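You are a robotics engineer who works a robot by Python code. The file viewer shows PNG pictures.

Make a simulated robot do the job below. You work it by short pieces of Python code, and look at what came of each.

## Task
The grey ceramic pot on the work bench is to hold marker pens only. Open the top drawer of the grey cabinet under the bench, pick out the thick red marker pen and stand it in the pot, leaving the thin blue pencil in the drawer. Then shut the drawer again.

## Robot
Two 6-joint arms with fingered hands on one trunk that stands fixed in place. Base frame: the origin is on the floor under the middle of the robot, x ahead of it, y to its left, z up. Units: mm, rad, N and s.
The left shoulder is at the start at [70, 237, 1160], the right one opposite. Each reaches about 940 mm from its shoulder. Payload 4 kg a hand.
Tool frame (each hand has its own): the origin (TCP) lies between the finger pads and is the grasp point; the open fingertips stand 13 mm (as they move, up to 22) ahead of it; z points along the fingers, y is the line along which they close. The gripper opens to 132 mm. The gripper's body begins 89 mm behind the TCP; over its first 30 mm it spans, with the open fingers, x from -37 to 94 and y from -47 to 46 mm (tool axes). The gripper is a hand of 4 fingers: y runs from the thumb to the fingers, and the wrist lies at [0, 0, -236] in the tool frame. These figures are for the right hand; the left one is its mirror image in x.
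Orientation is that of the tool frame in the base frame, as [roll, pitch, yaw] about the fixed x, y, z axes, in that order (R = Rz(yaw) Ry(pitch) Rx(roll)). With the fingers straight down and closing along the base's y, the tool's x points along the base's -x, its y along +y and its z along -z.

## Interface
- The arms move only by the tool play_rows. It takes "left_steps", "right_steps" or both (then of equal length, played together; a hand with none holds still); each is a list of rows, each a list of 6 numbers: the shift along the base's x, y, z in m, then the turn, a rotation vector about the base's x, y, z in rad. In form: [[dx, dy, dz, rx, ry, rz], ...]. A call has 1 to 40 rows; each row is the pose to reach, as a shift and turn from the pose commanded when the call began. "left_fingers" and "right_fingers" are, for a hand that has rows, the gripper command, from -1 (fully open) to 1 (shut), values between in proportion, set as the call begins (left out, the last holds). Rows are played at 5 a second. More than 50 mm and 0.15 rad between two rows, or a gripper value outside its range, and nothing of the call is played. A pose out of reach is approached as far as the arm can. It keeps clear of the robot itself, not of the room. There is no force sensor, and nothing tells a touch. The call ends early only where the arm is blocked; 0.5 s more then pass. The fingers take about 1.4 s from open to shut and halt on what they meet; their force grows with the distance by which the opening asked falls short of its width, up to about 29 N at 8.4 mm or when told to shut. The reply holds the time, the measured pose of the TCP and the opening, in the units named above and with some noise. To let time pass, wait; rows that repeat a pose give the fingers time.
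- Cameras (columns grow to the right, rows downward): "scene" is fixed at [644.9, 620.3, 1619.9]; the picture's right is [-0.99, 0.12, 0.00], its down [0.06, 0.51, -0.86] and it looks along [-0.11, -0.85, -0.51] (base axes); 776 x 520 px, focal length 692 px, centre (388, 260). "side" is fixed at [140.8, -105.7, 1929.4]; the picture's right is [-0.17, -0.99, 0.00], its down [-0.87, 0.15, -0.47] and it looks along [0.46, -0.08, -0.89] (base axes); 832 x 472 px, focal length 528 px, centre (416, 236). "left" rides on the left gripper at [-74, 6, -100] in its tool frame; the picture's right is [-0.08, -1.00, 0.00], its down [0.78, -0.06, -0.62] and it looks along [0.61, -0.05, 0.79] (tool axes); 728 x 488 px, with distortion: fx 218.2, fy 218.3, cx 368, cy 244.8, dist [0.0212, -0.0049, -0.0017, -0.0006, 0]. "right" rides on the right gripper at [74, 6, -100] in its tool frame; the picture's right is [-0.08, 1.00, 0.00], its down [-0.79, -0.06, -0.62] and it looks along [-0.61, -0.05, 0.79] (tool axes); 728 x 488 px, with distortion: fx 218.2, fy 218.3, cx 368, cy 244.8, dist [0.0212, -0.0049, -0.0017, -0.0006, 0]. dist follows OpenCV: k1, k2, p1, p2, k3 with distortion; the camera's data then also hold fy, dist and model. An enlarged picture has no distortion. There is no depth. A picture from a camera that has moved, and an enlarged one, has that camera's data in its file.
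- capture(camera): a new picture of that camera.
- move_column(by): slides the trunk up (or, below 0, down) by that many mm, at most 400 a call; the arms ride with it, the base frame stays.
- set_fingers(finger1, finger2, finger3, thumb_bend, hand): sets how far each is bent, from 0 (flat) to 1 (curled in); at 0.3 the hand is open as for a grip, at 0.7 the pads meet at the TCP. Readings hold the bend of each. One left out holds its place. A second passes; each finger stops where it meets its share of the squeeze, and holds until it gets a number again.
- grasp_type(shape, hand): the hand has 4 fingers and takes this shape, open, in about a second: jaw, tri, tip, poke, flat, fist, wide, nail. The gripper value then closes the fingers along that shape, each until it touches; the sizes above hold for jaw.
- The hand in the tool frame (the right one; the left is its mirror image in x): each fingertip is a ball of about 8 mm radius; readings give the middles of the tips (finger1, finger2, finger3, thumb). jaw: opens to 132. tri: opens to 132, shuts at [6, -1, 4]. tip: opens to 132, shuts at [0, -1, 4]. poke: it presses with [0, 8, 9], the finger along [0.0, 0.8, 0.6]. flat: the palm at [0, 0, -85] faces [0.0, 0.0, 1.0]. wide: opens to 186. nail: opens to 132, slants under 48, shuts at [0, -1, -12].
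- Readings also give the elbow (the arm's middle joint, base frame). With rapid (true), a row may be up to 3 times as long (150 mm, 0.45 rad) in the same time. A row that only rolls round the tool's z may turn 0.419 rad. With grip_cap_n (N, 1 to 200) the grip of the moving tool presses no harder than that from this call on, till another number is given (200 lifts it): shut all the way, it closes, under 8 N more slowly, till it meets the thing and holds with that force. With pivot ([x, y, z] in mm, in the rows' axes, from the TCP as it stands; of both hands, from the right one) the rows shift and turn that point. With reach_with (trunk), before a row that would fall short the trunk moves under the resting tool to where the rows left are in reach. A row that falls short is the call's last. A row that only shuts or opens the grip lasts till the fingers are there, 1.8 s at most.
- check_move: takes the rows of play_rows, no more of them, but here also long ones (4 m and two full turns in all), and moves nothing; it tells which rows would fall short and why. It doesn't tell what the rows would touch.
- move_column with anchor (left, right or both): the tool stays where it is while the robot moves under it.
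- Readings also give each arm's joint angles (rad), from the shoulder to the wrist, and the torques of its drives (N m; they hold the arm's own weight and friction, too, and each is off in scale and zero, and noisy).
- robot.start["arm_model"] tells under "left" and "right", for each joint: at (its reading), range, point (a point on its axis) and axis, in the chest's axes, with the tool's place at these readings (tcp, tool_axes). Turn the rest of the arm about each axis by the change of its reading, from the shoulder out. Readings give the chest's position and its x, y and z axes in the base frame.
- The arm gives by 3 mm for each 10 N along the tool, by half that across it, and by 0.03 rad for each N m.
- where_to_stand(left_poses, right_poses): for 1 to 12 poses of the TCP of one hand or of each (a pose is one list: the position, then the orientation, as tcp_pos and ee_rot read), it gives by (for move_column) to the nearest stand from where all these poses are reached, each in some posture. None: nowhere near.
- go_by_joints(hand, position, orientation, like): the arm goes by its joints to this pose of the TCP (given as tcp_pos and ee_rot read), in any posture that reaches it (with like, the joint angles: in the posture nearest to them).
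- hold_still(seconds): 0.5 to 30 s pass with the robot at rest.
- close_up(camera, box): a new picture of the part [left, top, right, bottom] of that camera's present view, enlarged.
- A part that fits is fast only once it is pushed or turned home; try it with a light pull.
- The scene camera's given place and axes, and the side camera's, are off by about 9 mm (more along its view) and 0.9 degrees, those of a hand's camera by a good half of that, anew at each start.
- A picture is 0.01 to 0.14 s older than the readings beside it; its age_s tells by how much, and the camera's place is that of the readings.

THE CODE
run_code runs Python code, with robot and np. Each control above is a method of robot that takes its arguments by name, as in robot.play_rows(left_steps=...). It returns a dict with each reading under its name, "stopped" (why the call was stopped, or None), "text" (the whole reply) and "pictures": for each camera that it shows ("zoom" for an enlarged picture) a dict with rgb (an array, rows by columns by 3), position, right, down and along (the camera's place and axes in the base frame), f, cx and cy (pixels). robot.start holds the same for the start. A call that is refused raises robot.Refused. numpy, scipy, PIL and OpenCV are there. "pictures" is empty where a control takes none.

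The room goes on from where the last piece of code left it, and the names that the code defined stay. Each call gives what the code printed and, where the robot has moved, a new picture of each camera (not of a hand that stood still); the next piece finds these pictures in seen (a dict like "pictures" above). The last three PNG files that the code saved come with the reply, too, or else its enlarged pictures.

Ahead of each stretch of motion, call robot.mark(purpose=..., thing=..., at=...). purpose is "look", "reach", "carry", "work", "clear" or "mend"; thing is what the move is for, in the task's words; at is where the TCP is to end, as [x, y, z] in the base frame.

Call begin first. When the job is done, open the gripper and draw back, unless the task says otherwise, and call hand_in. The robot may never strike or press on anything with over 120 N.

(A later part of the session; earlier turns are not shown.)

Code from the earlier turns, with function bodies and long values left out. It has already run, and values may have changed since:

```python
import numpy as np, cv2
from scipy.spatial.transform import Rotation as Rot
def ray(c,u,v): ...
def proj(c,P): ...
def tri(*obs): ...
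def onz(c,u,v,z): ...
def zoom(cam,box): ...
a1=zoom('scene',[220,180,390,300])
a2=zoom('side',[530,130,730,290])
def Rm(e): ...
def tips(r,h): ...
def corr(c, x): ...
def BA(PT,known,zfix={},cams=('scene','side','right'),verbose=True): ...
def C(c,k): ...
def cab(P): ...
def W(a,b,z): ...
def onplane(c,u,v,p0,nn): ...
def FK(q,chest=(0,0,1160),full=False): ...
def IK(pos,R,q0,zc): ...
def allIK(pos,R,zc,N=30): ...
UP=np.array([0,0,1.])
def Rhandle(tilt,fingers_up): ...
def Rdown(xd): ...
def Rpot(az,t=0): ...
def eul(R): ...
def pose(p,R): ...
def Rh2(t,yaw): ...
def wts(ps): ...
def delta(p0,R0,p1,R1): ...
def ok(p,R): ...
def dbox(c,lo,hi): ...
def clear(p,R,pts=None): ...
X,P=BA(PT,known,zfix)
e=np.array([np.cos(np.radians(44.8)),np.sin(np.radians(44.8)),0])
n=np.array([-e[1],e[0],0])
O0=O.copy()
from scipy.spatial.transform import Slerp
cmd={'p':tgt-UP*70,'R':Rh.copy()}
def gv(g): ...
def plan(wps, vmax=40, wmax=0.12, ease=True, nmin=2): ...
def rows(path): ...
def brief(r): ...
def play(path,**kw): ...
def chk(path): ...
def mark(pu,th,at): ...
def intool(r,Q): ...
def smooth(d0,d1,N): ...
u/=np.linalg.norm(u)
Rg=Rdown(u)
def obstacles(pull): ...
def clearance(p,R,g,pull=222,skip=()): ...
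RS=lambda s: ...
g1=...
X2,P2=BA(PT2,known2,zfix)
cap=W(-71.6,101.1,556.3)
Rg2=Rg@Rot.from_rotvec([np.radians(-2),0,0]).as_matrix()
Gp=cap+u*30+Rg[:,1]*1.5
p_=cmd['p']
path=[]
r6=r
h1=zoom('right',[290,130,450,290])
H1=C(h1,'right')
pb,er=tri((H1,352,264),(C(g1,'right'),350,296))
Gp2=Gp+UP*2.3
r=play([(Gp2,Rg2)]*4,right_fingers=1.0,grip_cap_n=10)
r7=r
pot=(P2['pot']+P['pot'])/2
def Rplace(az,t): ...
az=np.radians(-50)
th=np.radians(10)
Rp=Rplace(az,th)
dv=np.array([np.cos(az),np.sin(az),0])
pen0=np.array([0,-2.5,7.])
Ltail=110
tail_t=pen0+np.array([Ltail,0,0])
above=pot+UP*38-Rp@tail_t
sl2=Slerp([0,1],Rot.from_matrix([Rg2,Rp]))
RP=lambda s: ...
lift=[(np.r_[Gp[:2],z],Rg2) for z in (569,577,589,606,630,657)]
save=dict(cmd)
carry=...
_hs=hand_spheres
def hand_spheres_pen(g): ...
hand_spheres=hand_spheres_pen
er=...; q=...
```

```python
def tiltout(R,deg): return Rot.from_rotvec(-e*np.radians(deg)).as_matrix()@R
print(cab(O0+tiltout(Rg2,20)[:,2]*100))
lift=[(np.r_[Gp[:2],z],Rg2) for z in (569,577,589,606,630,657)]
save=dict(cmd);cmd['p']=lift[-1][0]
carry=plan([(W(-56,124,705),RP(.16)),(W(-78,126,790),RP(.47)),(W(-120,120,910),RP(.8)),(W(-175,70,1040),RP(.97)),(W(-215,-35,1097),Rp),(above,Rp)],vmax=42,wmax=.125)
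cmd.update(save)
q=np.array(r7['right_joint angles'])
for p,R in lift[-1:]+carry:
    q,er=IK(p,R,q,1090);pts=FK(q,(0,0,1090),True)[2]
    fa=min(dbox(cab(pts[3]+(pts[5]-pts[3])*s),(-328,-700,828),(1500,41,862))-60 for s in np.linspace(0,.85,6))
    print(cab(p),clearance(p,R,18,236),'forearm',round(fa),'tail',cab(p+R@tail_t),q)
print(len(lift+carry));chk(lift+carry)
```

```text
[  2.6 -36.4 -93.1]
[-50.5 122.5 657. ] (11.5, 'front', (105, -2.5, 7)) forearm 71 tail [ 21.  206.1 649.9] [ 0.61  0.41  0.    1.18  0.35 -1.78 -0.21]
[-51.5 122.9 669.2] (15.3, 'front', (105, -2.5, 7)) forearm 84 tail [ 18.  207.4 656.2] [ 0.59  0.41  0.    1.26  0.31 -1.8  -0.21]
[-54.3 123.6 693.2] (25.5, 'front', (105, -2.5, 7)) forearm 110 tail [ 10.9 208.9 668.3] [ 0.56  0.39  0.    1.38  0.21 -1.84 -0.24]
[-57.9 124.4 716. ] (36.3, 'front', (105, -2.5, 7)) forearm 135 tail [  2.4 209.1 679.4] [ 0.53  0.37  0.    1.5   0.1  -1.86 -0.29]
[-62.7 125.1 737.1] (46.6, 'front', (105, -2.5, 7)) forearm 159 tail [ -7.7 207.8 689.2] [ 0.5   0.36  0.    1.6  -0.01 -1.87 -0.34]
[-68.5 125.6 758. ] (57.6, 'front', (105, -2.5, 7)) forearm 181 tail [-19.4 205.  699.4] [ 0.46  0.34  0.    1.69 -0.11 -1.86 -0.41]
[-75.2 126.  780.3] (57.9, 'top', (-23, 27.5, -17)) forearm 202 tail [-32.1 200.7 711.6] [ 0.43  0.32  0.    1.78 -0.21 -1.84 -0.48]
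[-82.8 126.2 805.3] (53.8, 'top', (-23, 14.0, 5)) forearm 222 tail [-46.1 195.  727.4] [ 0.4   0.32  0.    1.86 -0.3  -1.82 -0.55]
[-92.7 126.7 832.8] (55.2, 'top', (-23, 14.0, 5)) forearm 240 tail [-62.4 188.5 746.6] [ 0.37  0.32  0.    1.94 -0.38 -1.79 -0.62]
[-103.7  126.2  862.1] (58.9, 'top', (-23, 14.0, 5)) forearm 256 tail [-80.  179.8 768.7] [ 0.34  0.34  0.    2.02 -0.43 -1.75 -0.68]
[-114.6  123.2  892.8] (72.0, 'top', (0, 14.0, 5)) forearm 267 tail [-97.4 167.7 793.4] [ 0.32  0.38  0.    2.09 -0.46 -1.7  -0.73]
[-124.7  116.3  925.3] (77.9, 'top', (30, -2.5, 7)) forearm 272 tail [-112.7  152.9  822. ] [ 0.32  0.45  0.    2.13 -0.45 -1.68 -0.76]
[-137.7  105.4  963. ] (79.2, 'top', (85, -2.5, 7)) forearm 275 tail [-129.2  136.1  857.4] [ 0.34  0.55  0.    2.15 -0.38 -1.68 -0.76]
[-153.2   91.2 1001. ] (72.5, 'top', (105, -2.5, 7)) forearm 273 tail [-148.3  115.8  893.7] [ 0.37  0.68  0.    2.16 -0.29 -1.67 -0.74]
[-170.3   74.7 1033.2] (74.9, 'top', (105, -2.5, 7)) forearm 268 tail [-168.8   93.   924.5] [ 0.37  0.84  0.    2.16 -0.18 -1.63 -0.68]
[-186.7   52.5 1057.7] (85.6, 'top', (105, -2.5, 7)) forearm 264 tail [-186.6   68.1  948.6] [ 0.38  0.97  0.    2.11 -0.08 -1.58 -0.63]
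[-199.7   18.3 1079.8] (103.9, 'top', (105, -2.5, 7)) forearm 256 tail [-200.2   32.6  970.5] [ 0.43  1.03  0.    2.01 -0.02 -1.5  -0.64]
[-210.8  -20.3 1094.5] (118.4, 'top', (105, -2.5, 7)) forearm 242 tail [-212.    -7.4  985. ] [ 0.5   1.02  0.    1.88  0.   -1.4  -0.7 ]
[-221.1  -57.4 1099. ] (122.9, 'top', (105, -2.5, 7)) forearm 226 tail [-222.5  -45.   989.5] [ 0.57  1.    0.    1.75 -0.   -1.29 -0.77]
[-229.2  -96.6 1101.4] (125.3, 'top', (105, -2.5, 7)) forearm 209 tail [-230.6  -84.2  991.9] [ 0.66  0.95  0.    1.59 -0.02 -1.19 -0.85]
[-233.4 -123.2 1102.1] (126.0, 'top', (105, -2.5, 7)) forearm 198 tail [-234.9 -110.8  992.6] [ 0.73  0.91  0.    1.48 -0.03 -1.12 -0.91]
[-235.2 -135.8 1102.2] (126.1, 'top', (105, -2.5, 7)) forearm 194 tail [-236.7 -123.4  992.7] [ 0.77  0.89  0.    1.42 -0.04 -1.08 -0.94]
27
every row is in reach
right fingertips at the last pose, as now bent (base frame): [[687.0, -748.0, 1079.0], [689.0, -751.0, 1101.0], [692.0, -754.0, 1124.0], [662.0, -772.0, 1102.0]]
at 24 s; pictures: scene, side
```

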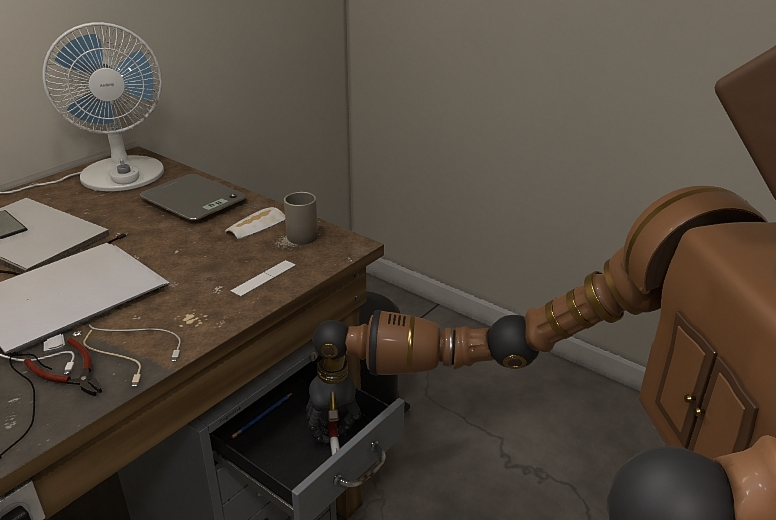

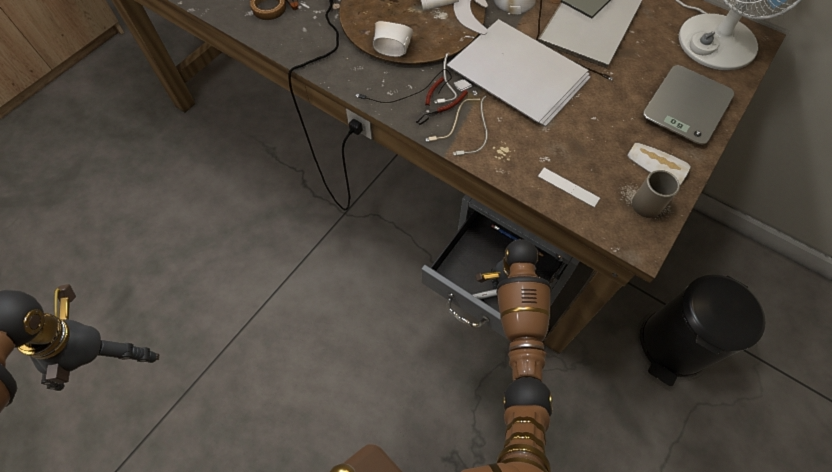

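```python
mark('carry','red marker pen',above)
lift=[(np.r_[Gp[:2],z]-n*d,Rg2) for z,d in ((569,0),(577,1),(589,2),(607,3),(632,3),(657,2))]
r=play(lift);r8=r
i1=zoom('right',[290,130,450,290]);i2=zoom('scene',[285,370,385,460]);i3=zoom('side',[450,240,550,320])
```

```text
t 26.2 stopped None tcp [625.1, -444.7, 657.2] cab [-50.8 120.3 657.2] err [-0.1 -0.3  0.2] rot err [-3. -2. -2.] gap 13.9
 tips [[23.6, 14.3, 5.9], [-0.4, 15.1, 4.8], [-23.1, 14.7, 4.6], [-0.5, -18.5, 3.9]] bend [0.66, 0.66, 0.66, 0.65]
 q [0.609, 0.414, 0.0, 1.182, 0.354, -1.78, -0.209] tau [22.95, 8.83, 0.35, 7.48, -0.12, -0.05, -0.12] chest [0.3, 0.0, 1089.9]
at 26 s; pictures: scene, right, side, 215_zoom.png, 216_zoom.png, 217_zoom.png
```

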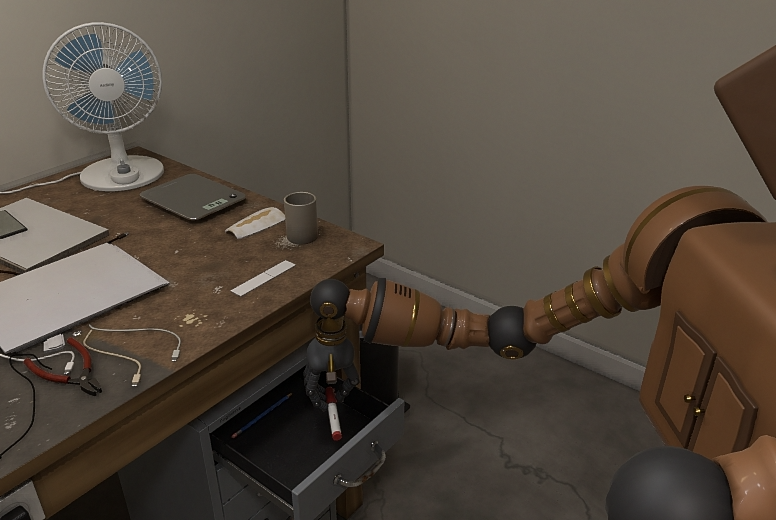

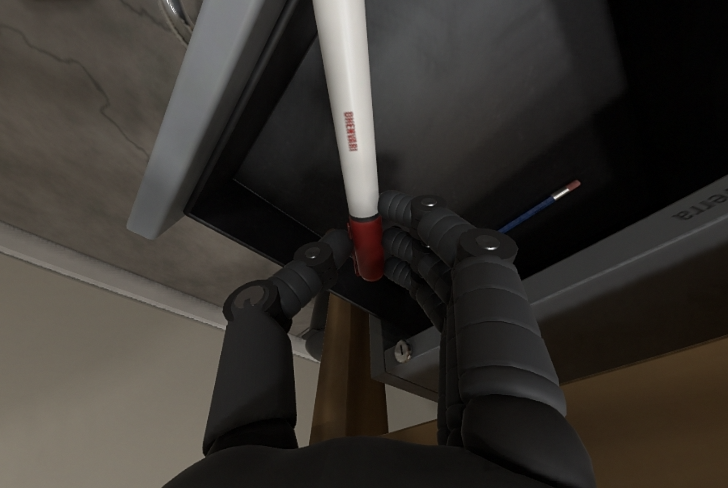

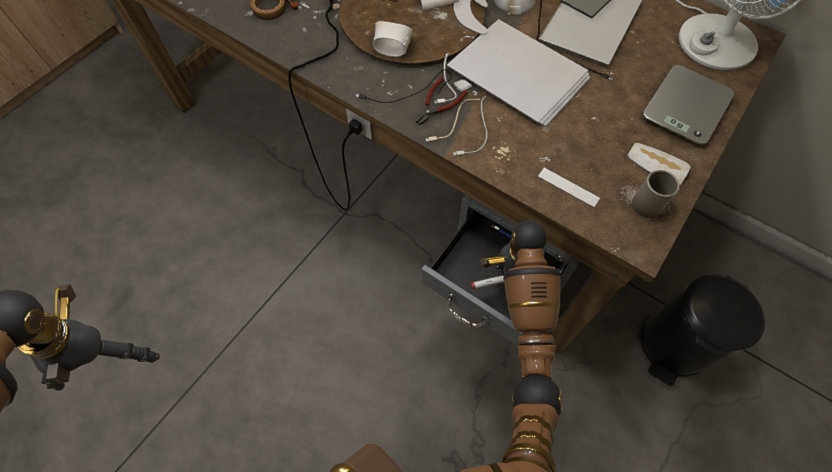

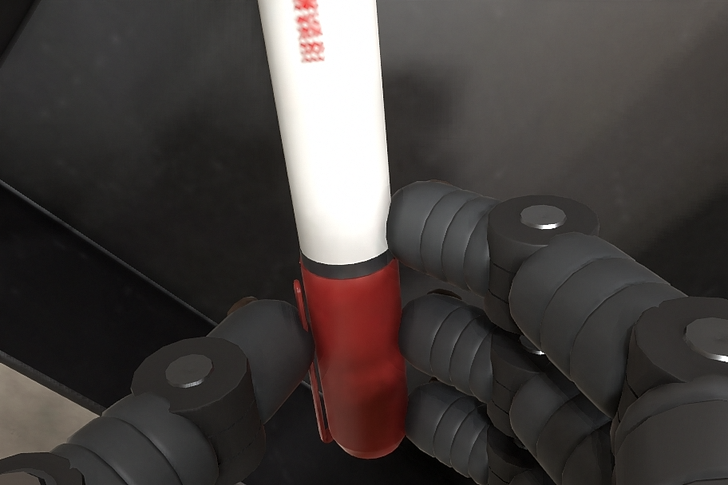

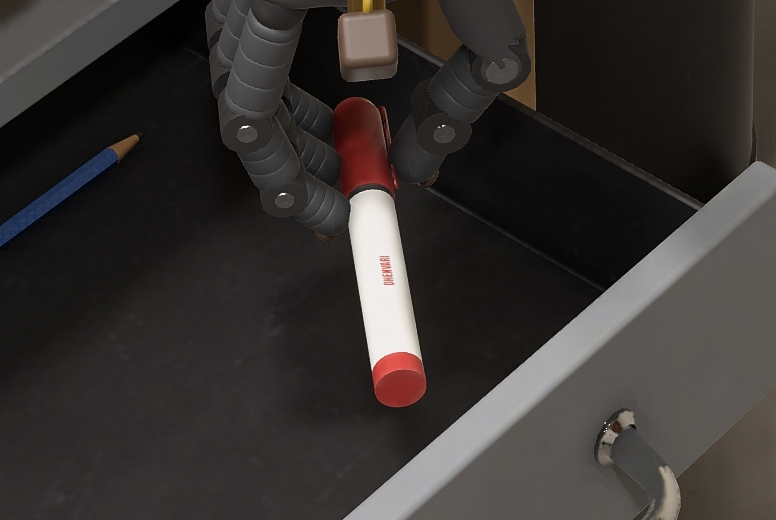

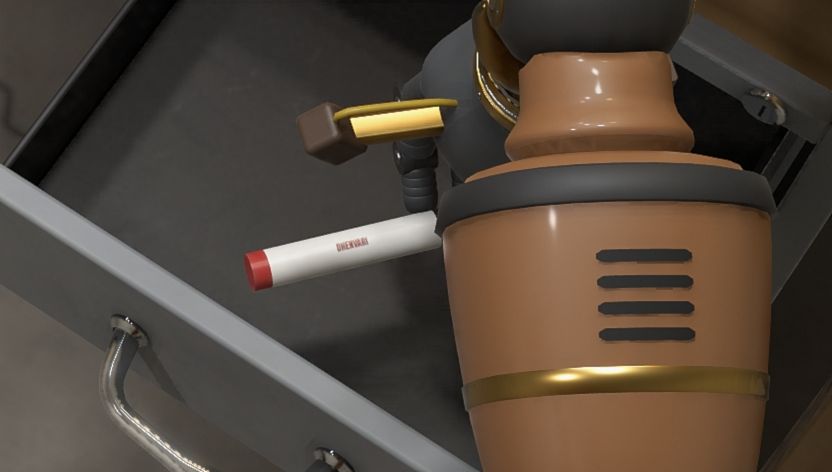

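```python
I2,I3=C(i2,'scene'),C(i3,'side')
pt,er=tri((I2,400,387),(I3,250,272));print('tail',intool(r8,pt),er)
pl,er=tri((I2,387,285),(I3,337,247));print('logo',intool(r8,pl),er)
tail_t=intool(r8,pt)
assert abs(tail_t[0]-108)<10 and abs(tail_t[1]+3)<6 and abs(tail_t[2]-6)<8
above=pot+UP*28-dv*2-Rp@tail_t
carry=plan([(W(-56,124,705),RP(.16)),(W(-78,126,790),RP(.47)),(W(-120,120,910),RP(.8)),(W(-175,70,1040),RP(.97)),(W(-215,-35,1094),Rp),(above,Rp)],vmax=42,wmax=.125)
if chk(carry):
    mark('carry','red marker pen',above)
    r=play(carry);r9=r
    j1=zoom('scene',[240,100,380,260]);j2=zoom('side',[610,110,760,240])
```

```text
tail [106.6  -4.4   9. ] [0.1, 0.1]
logo [67.7 -4.1  0.7] [0.1, 0.1]
every row is in reach
right fingertips at the last pose, as now bent (base frame): [[685.0, -744.0, 1066.0], [688.0, -746.0, 1088.0], [690.0, -749.0, 1111.0], [662.0, -766.0, 1089.0]]
t 30.8 stopped None tcp [672.8, -752.7, 1091.7] cab [-234.  -131.8 1091.7] err [-0.4 -1.1  2.5] rot err [0. 2. 1.] gap 13.9
 tips [[23.6, 13.5, 6.2], [-0.4, 15.1, 4.8], [-23.1, 14.7, 4.6], [-0.5, -18.5, 3.9]] bend [0.67, 0.66, 0.66, 0.65]
 q [0.726, 0.897, 0.0, 1.447, -0.045, -1.082, -0.906] tau [18.66, 15.71, 0.41, 6.04, -0.98, 0.89, -0.05] chest [0.3, 0.0, 1089.9]
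at 31 s; pictures: scene, right, side, 221_zoom.png, 222_zoom.png
```

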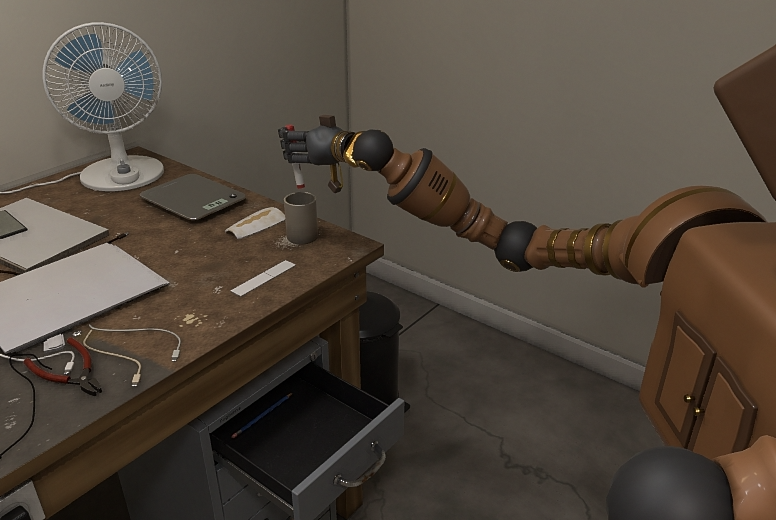

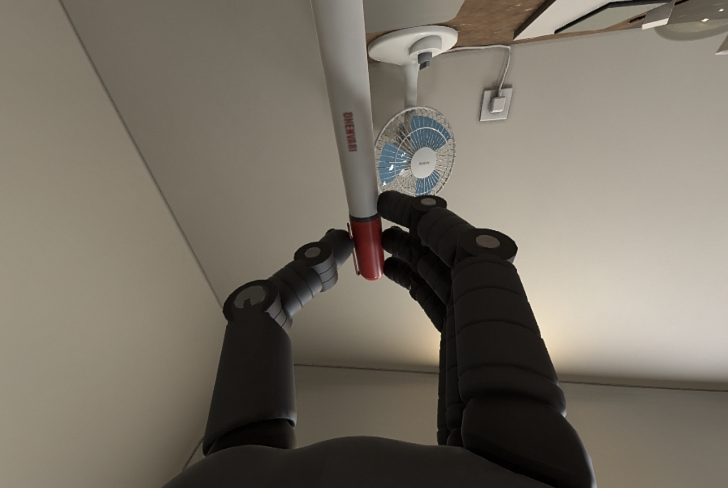

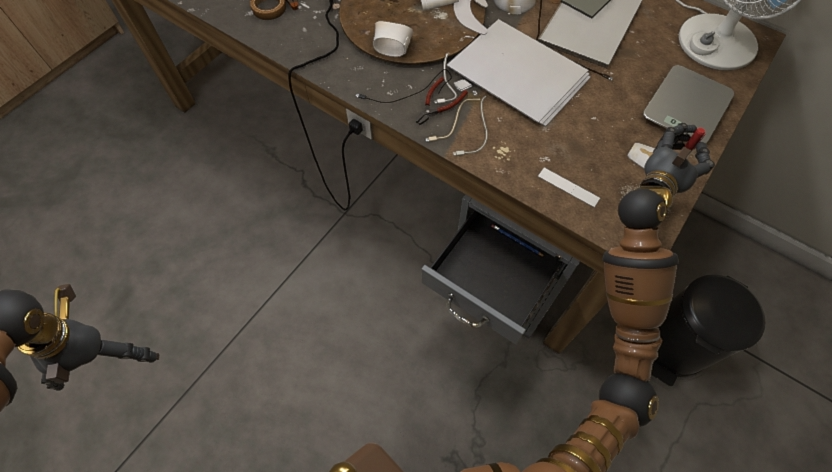

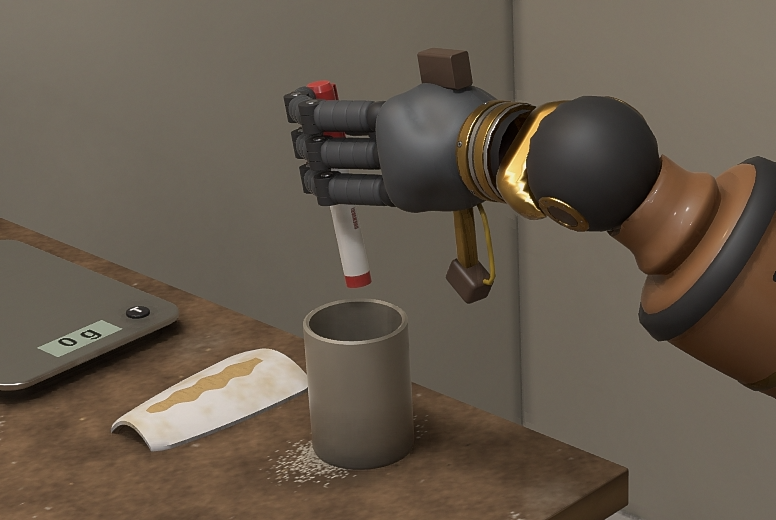

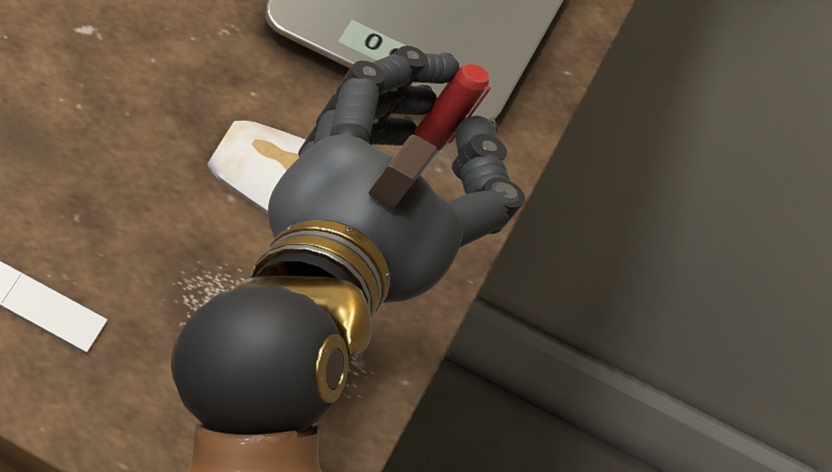

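```python
J1,J2=C(j1,'scene'),C(j2,'side')
pc,er=tri((J1,320,86),(J2,476,75));print('cap top',pc,intool(r9,pc),er)
T9=np.array(r9['right_tcp_pos'])+Rm(r9['right_ee_rot'])@tail_t
print('tail',T9,'pred px',proj(J1,T9),'seen (357,281)')
potn,er=tri((C(a1,'scene'),366,81),(C(a2,'side'),514,157));print('pot',potn,'px now',proj(J1,potn),'tail-pot',T9-potn)
fin=potn-dv*6-Rp@tail_t;fin[2]=potn[2]+37.5
print('fin',fin,'tail',fin+Rp@tail_t)
assert np.linalg.norm(proj(J1,T9)-[357,281])<9 and np.linalg.norm((T9-potn)[:2])<8
p_=cmd['p'];path=[(p_+(fin-p_)*s,Rp) for s in (.1,.28,.5,.7,.86,.96,1)]
mark('carry','red marker pen',fin)
r=play(path);r10=r
k1=zoom('scene',[255,150,355,250]);k2=zoom('side',[620,130,720,230])
```

```text
cap top [ 678.9 -762.1 1114.7] [-24.6  -1.4   6.9] [0.1, 0.1]
tail [ 663.05 -748.12  985.17] pred px [356.61 279.59] seen (357,281)
pot [ 665.3 -749.1  954.3] px now [355.83 321.17] tail-pot [-2.25  0.98 30.87]
fin [ 671.02 -749.07  991.8 ] tail [ 661.44 -744.5   885.26]
t 33.1 stopped None tcp [670.6, -749.6, 992.9] cab [-233.4 -128.1  992.9] err [-0.4 -0.5  1.1] rot err [-2.  1.  3.] gap 13.9
 tips [[23.6, 13.5, 6.2], [-0.4, 15.1, 4.8], [-23.1, 14.7, 4.6], [-0.5, -18.5, 3.9]] bend [0.67, 0.66, 0.66, 0.65]
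 q [0.506, 0.895, 0.0, 1.457, -0.138, -0.97, -0.693] tau [17.41, 19.34, 0.25, 6.39, -0.89, 0.66, -0.08] chest [0.3, -0.1, 1089.9]
at 33 s; pictures: scene, right, side, 225_zoom.png, 226_zoom.png
```

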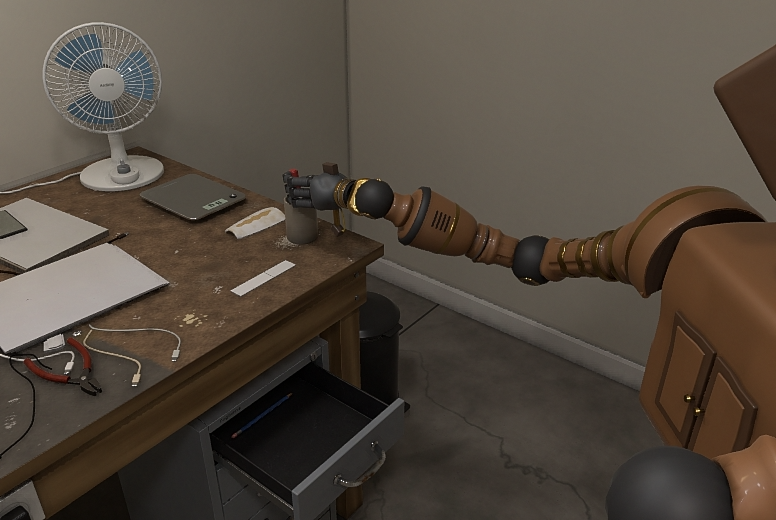

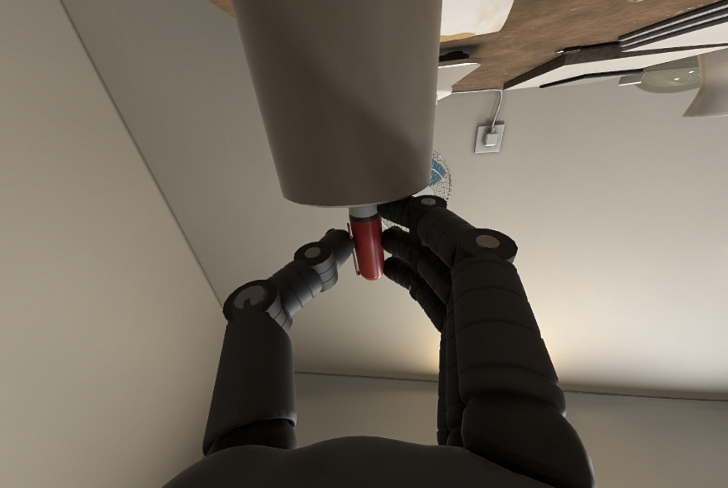

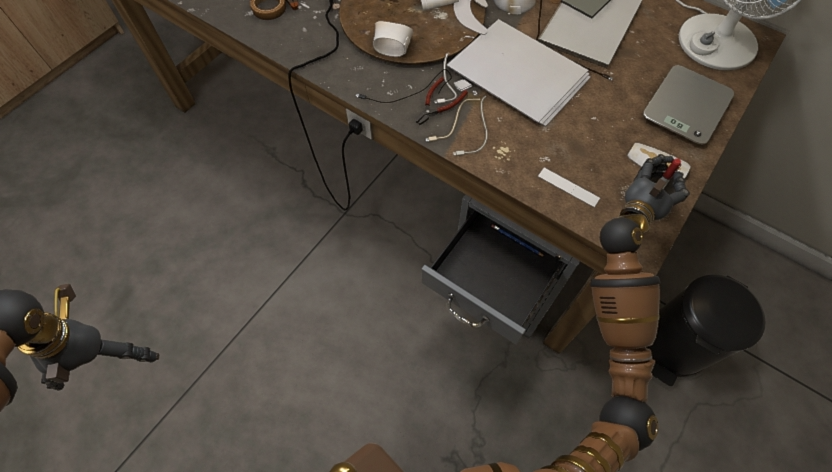

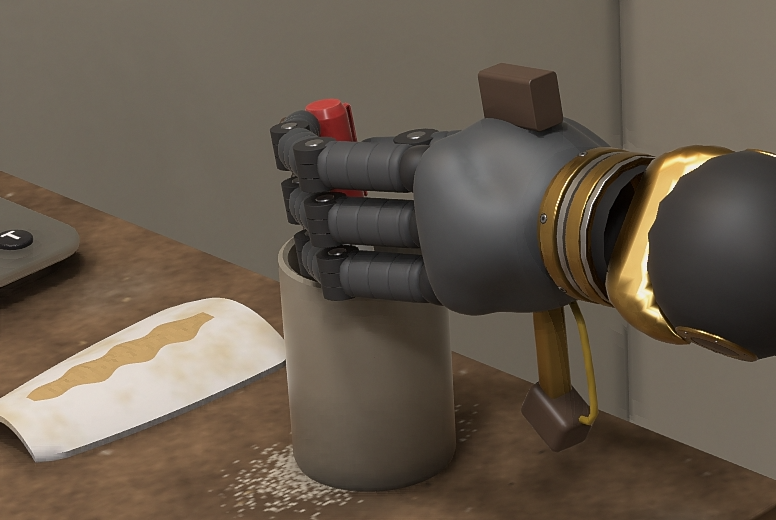

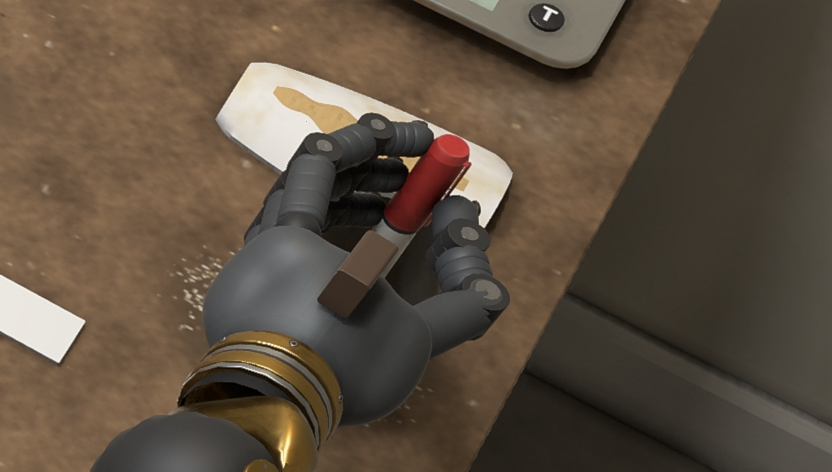

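```python
mark('clear','red marker pen',fin)
r=play([(fin,Rp)]*4,right_fingers=gv(50));r11=r
k3=zoom('scene',[255,150,355,250]);k4=zoom('side',[620,130,720,230])
```

```text
t 35.1 stopped None tcp [670.5, -749.6, 992.9] cab [-233.4 -128.   992.9] err [-0.5 -0.5  1.1] rot err [-4.  0. -1.] gap 49.9
 tips [[23.3, 33.8, 4.5], [0.2, 33.0, 5.7], [-23.2, 32.9, 5.9], [-0.6, -35.2, 3.2]] bend [0.55, 0.55, 0.55, 0.55]
 q [0.506, 0.895, 0.0, 1.457, -0.138, -0.97, -0.693] tau [17.86, 18.9, 0.36, 6.14, -0.95, 0.66, -0.08] chest [0.3, -0.1, 1089.9]
at 35 s; pictures: scene, right, side, 229_zoom.png, 230_zoom.png
```

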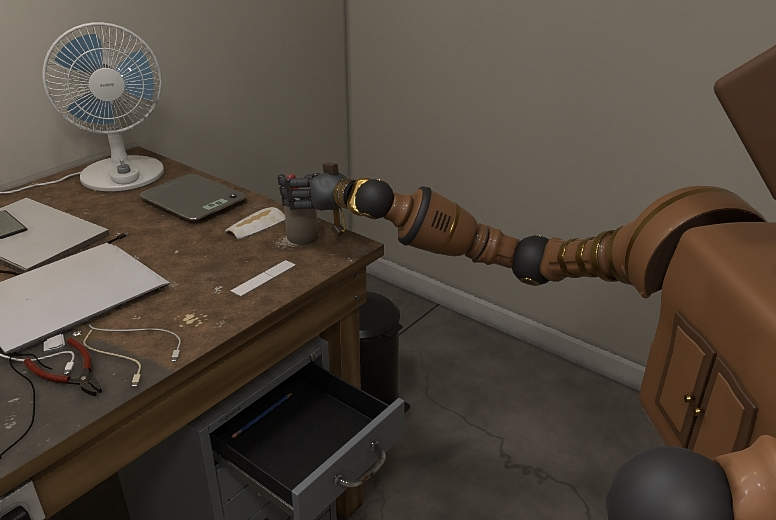

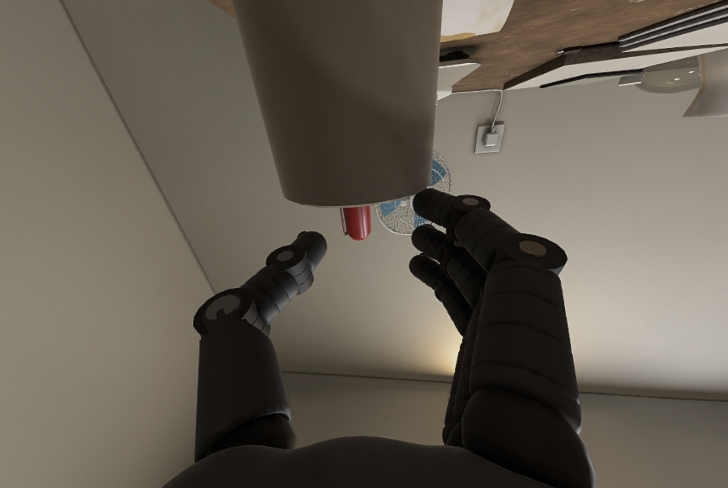

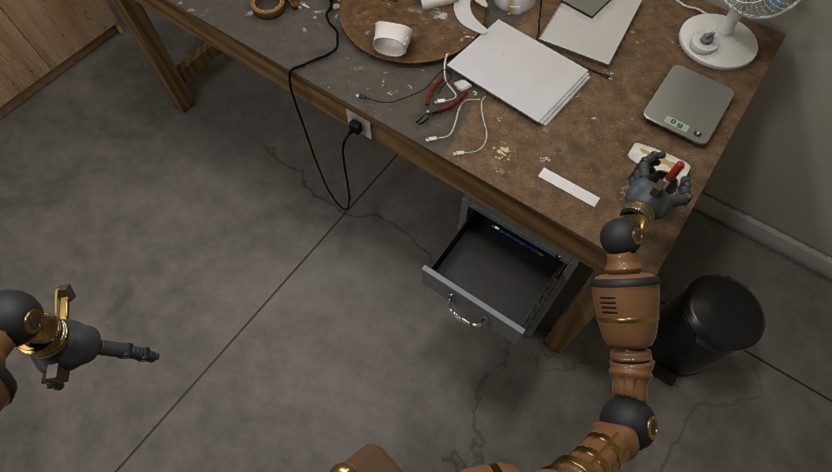

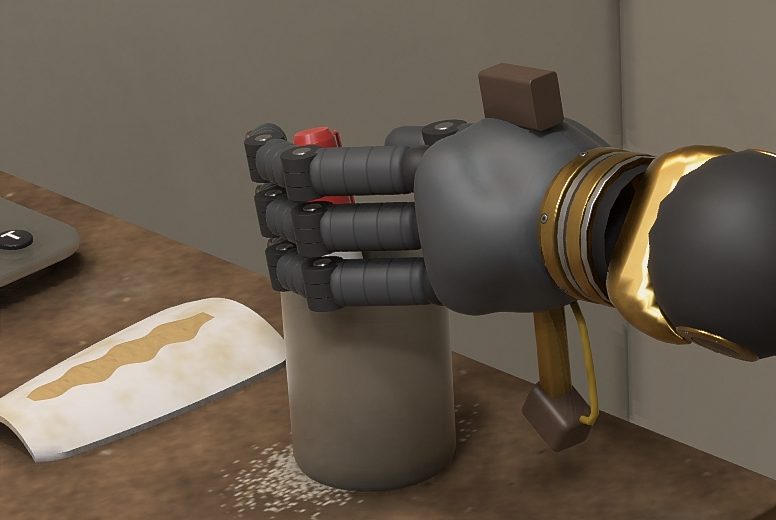

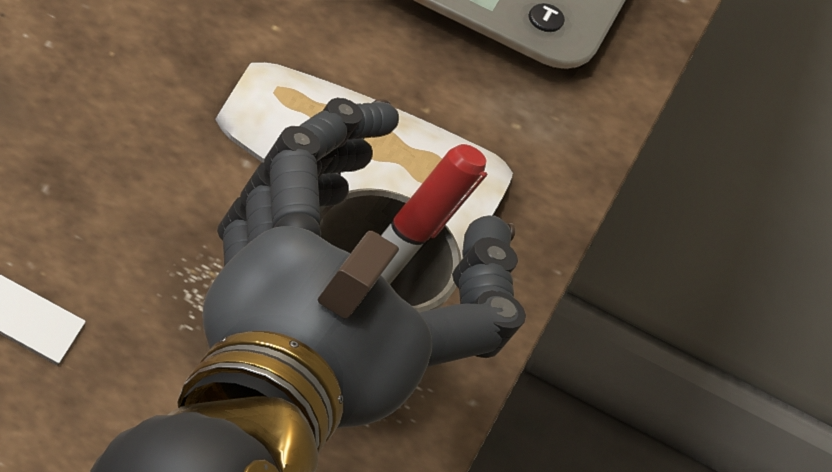

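```python
hand_spheres=_hs
k5=zoom('side',[405,240,545,350]);K5=C(k5,'side')
Rs=Rh2(25,0)
sl3=Slerp([0,1],Rot.from_matrix([Rp,Rs]));RQ=lambda s:sl3(s).as_matrix()
back=[(fin-dv*d+UP*h,Rp) for d,h in ((12,3),(38,9),(66,14),(84,16))]
save=dict(cmd);cmd['p']=back[-1][0]
A=-103;ZP=592
down=plan([(W(-205,70,1000),RQ(.12)),(W(-170,185,900),RQ(.45)),(W(-135,270,740),RQ(.82)),(W(-108,288,625),Rs),(W(A,268,ZP),Rs)],vmax=42,wmax=.125)
cmd.update(save)
q=np.array(r11['right_joint angles'])
for p,R in back+down:
    q,er=IK(p,R,q,1090)
    print(cab(p),clearance(p,R,10,236),q)
print(IK(W(A,12,ZP),Rs,q,1090),clearance(W(A,14,ZP),Rs,0,0,skip=('front','cab')))
chk(back+down+[(W(A,b,ZP),Rs) for b in (230,190,150,110,70,30,10)])
```

```text
[-231.7 -116.   994.8] (55.7, 'top', (76, 6, -102)) [ 0.47  0.91  0.    1.51 -0.13 -1.   -0.67]
[-229.5  -90.1 1000.8] (61.7, 'top', (76, 6, -102)) [ 0.4   0.96  0.    1.62 -0.11 -1.08 -0.61]
[-227.2  -62.2 1005.8] (67.2, 'top', (76, 6, -102)) [ 0.33  1.02  0.    1.74 -0.09 -1.16 -0.55]
[-225.7  -44.3 1007.8] (72.9, 'top', (76, 6, -102)) [ 0.28  1.06  0.    1.81 -0.07 -1.21 -0.5 ]
[-222.4  -22.9 1007.5] (81.7, 'top', (76, 6, -102)) [ 0.23  1.1   0.    1.88 -0.06 -1.27 -0.42]
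[-215.8   17.8 1005.5] (106.3, 'top', (76, 6, -102)) [ 0.15  1.16  0.    2.02 -0.04 -1.39 -0.27]
[-208.7   54.4 1002. ] (110.4, 'top', (23, 10.0, 5)) [ 0.11  1.18  0.    2.13 -0.05 -1.5  -0.17]
[-200.9   85.9  995.8] (112.6, 'top', (23, 10.0, 5)) [ 0.1   1.12  0.    2.22 -0.08 -1.59 -0.11]
[-192.9  114.7  978.9] (112.9, 'top', (23, 10.0, 5)) [ 0.09  1.01  0.    2.29 -0.15 -1.66 -0.07]
[-185.   141.1  954.1] (114.6, 'top', (23, 10.0, 5)) [ 0.06  0.87  0.    2.34 -0.26 -1.68 -0.03]
[-177.1  165.1  925.6] (122.0, 'top', (23, 10.0, 5)) [ 0.01  0.71  0.    2.37 -0.39 -1.67 -0.  ]
[-169.4  186.7  897.8] (135.4, 'top', (23, 10.0, 5)) [-0.04  0.56  0.    2.39 -0.5  -1.62  0.04]
[-162.3  207.3  869.5] (149.1, 'top', (-23, 10.0, 5)) [-0.09  0.41  0.    2.4  -0.6  -1.54  0.1 ]
[-155.9  227.1  838.5] (166.6, 'top', (-23, 10.0, 5)) [-0.16  0.28  0.    2.39 -0.69 -1.44  0.19]
[-149.4  245.1  805.5] (145.8, 'front', (0, -25.5, -17)) [-0.23  0.16  0.    2.36 -0.76 -1.33  0.31]
[-142.4  260.   771.2] (115.8, 'front', (0, -13.0, 3)) [-0.29  0.06  0.    2.32 -0.82 -1.21  0.44]
[-134.1  270.9  736.3] (85.4, 'front', (0, -13.0, 3)) [-0.33 -0.01  0.    2.25 -0.87 -1.11  0.6 ]
[-123.7  280.2  699. ] (58.8, 'front', (0, -13.0, 3)) [-0.36 -0.06  0.    2.17 -0.93 -1.01  0.76]
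[-113.8  287.1  660.2] (42.8, 'front', (23, 10.0, 5)) [-0.37 -0.09  0.    2.07 -0.99 -0.93  0.93]
[-107.8  287.8  623.4] (34.5, 'front', (-23, 10.0, 5)) [-0.36 -0.09  0.    1.96 -1.04 -0.87  1.12]
[-104.5  276.   601.7] (18.7, 'bar', (23, 10.0, 5)) [-0.32 -0.06  0.    1.87 -1.05 -0.85  1.19]
[-103.  268.  592.] (13.8, 'bar', (23, 10.0, 5)) [-0.3  -0.04  0.    1.83 -1.06 -0.84  1.22]
(array([ 0.25,  0.33,  0.  ,  1.16, -0.73, -0.69,  1.25]), 1.2978983580111972e-09) (5.6, 'wR', (-23, 5.0, 5))
every row is in reach
right fingertips at the last pose, as now bent (base frame): [[695.0, -557.0, 620.0], [679.0, -574.0, 619.0], [663.0, -590.0, 619.0], [657.0, -551.0, 559.0]]
at 35 s; pictures: scene, side, 232_zoom.png
```

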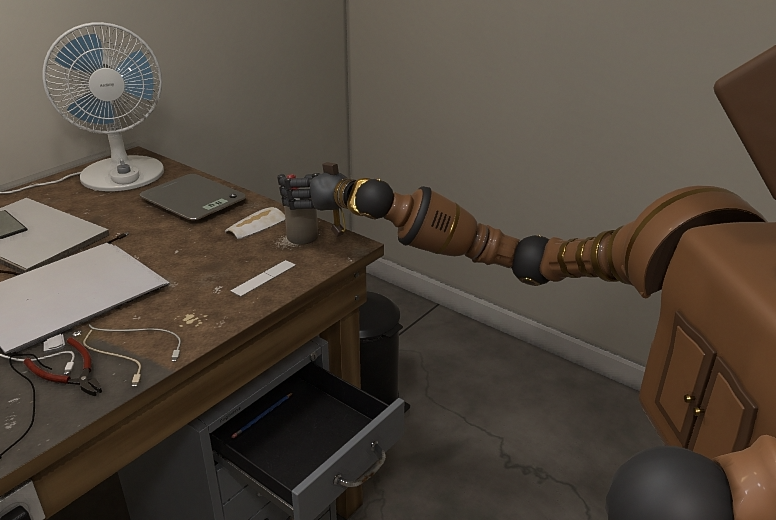

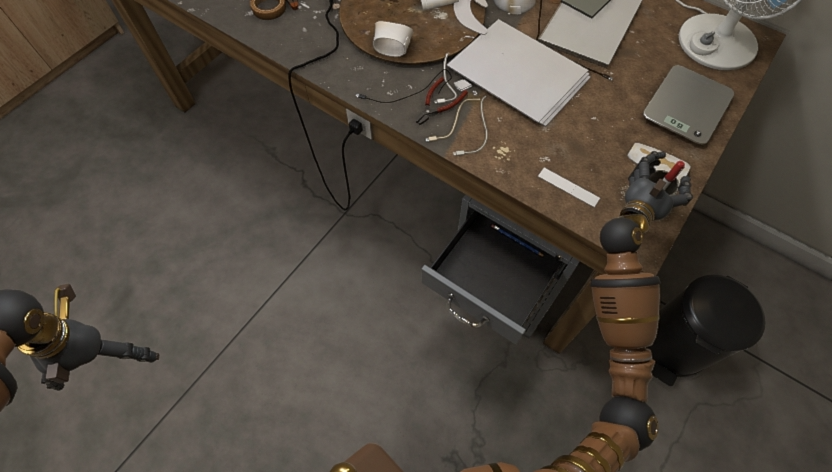

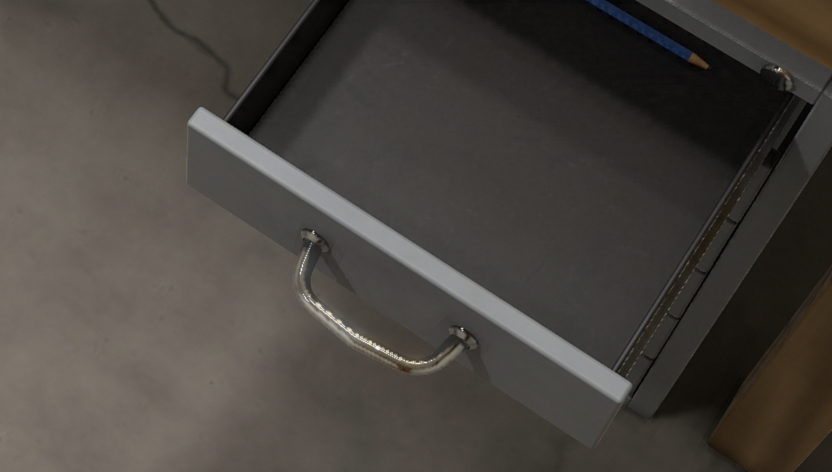

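```python
print('drawer front now',[cab(onz(K5,*uv,587)) for uv in ((314,240),(464,337))])
mark('clear','red marker pen',back[-1][0])
r=play(back)
if not r['stopped']:
    down[-1]=(W(A,264,ZP),Rs)
    mark('reach','front of the top drawer',down[-1][0])
    r=play(down,right_fingers=gv(2));r12=r
    l1=zoom('scene',[255,150,355,250]);l2=zoom('side',[460,270,570,370])
```

```text
drawer front now [array([ 55.8, 234.8, 587. ]), array([-54.8, 234.2, 587. ])]
t 36.6 stopped None tcp [618.4, -683.6, 1007.6] cab [-223.9  -44.5 1007.6] err [ 1.4  1.1 -0.2] rot err [-4.  0. -0.] gap 49.9
 tips [[23.3, 33.8, 4.5], [0.2, 33.0, 5.7], [-23.2, 32.9, 5.9], [-0.6, -35.2, 3.2]] bend [0.55, 0.55, 0.55, 0.55]
 q [0.284, 1.061, 0.0, 1.808, -0.073, -1.213, -0.503] tau [14.08, 19.69, 0.35, 4.45, -1.05, 0.41, -0.06] chest [0.1, -1.1, 1089.4]
t 40.6 stopped None tcp [487.4, -378.6, 591.5] cab [-101.9  264.3  591.5] err [ 0.6  0.9 -0.5] rot err [-1. -1. -1.] gap 0.2
 tips [[23.1, -2.7, 3.0], [0.2, 6.0, 5.6], [-22.9, -1.0, 3.1], [0.1, -6.6, 3.0]] bend [0.74, 0.7, 0.74, 0.71]
 q [-0.295, -0.028, 0.0, 1.819, -1.049, -0.848, 1.222] tau [6.29, 0.38, 0.38, 8.99, -0.85, 0.21, -0.12] chest [-0.4, -1.1, 1089.4]
at 41 s; pictures: scene, right, side, 237_zoom.png, 238_zoom.png
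```

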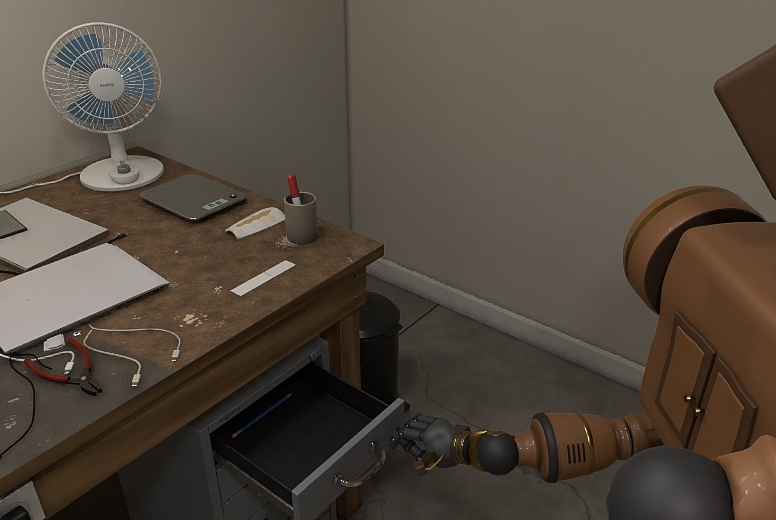

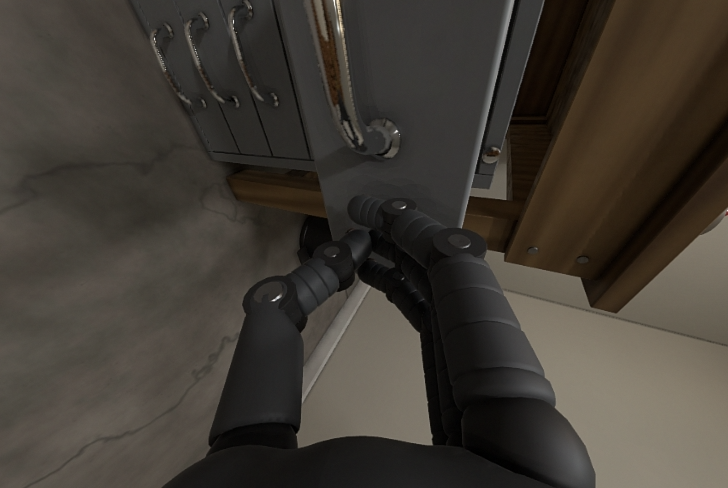

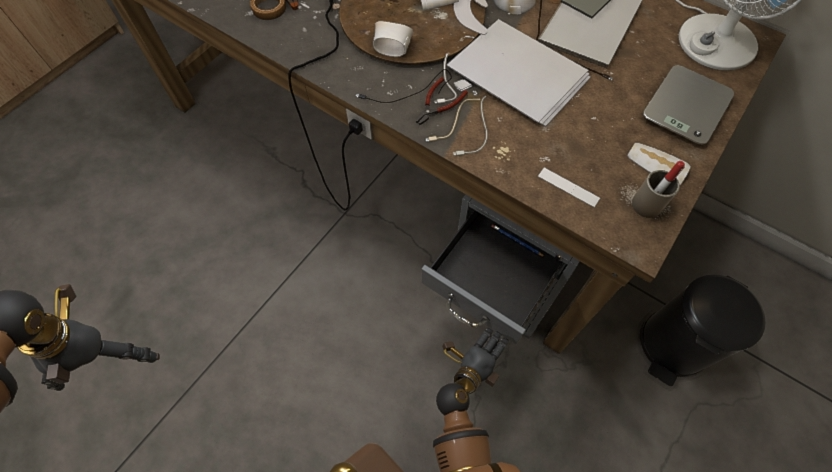

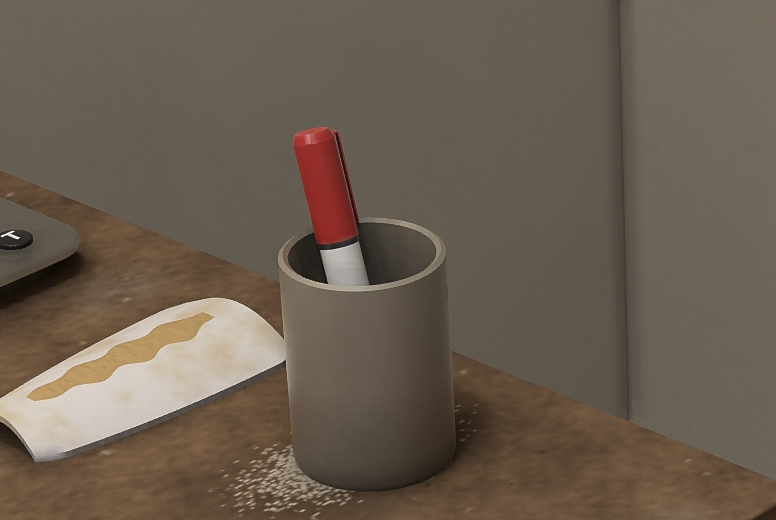

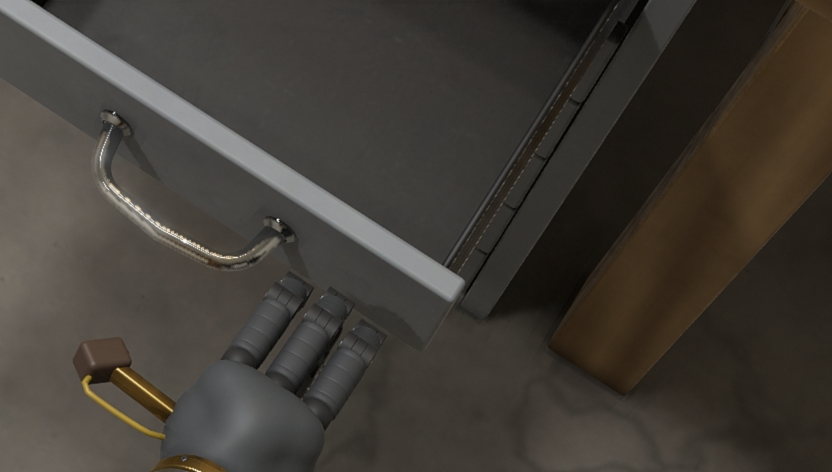

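```python
bs=[257,251]+list(smooth(251,17,17))
path=[(W(A,b,ZP),Rs) for b in bs]
mark('work','top drawer',path[-1][0])
r=play(path);r13=r
m1=zoom('scene',[190,335,345,475]);m2=zoom('side',[450,190,590,310]);m3=zoom('right',[270,40,560,300])
M1,M2=C(m1,'scene'),C(m2,'side')
print('closed pred',proj(M1,P2['baseL']),proj(M1,P2['baseR']),proj(M2,P2['baseL']),proj(M2,P2['baseR']))
```

```text
t 44.6 stopped None tcp [661.4, -555.3, 593.6] cab [-103.    16.3  593.6] err [ 0.5 -0.5  1.6] rot err [-2.  1. -1.] gap 0.2
 tips [[23.1, -2.7, 3.0], [0.4, 7.0, 5.7], [-22.9, -1.0, 3.1], [0.1, -5.8, 2.4]] bend [0.74, 0.7, 0.74, 0.72]
 q [0.232, 0.33, 0.0, 1.189, -0.723, -0.705, 1.239] tau [16.47, 10.11, 0.32, 7.81, -0.73, 0.26, -0.11] chest [-0.2, -1.0, 1089.4]
closed pred [332.45 328.82] [474.24 223.18] [324.96 168.92] [457.23 247.39]
at 45 s; pictures: scene, right, side, 241_zoom.png, 242_zoom.png, 243_zoom.png
```

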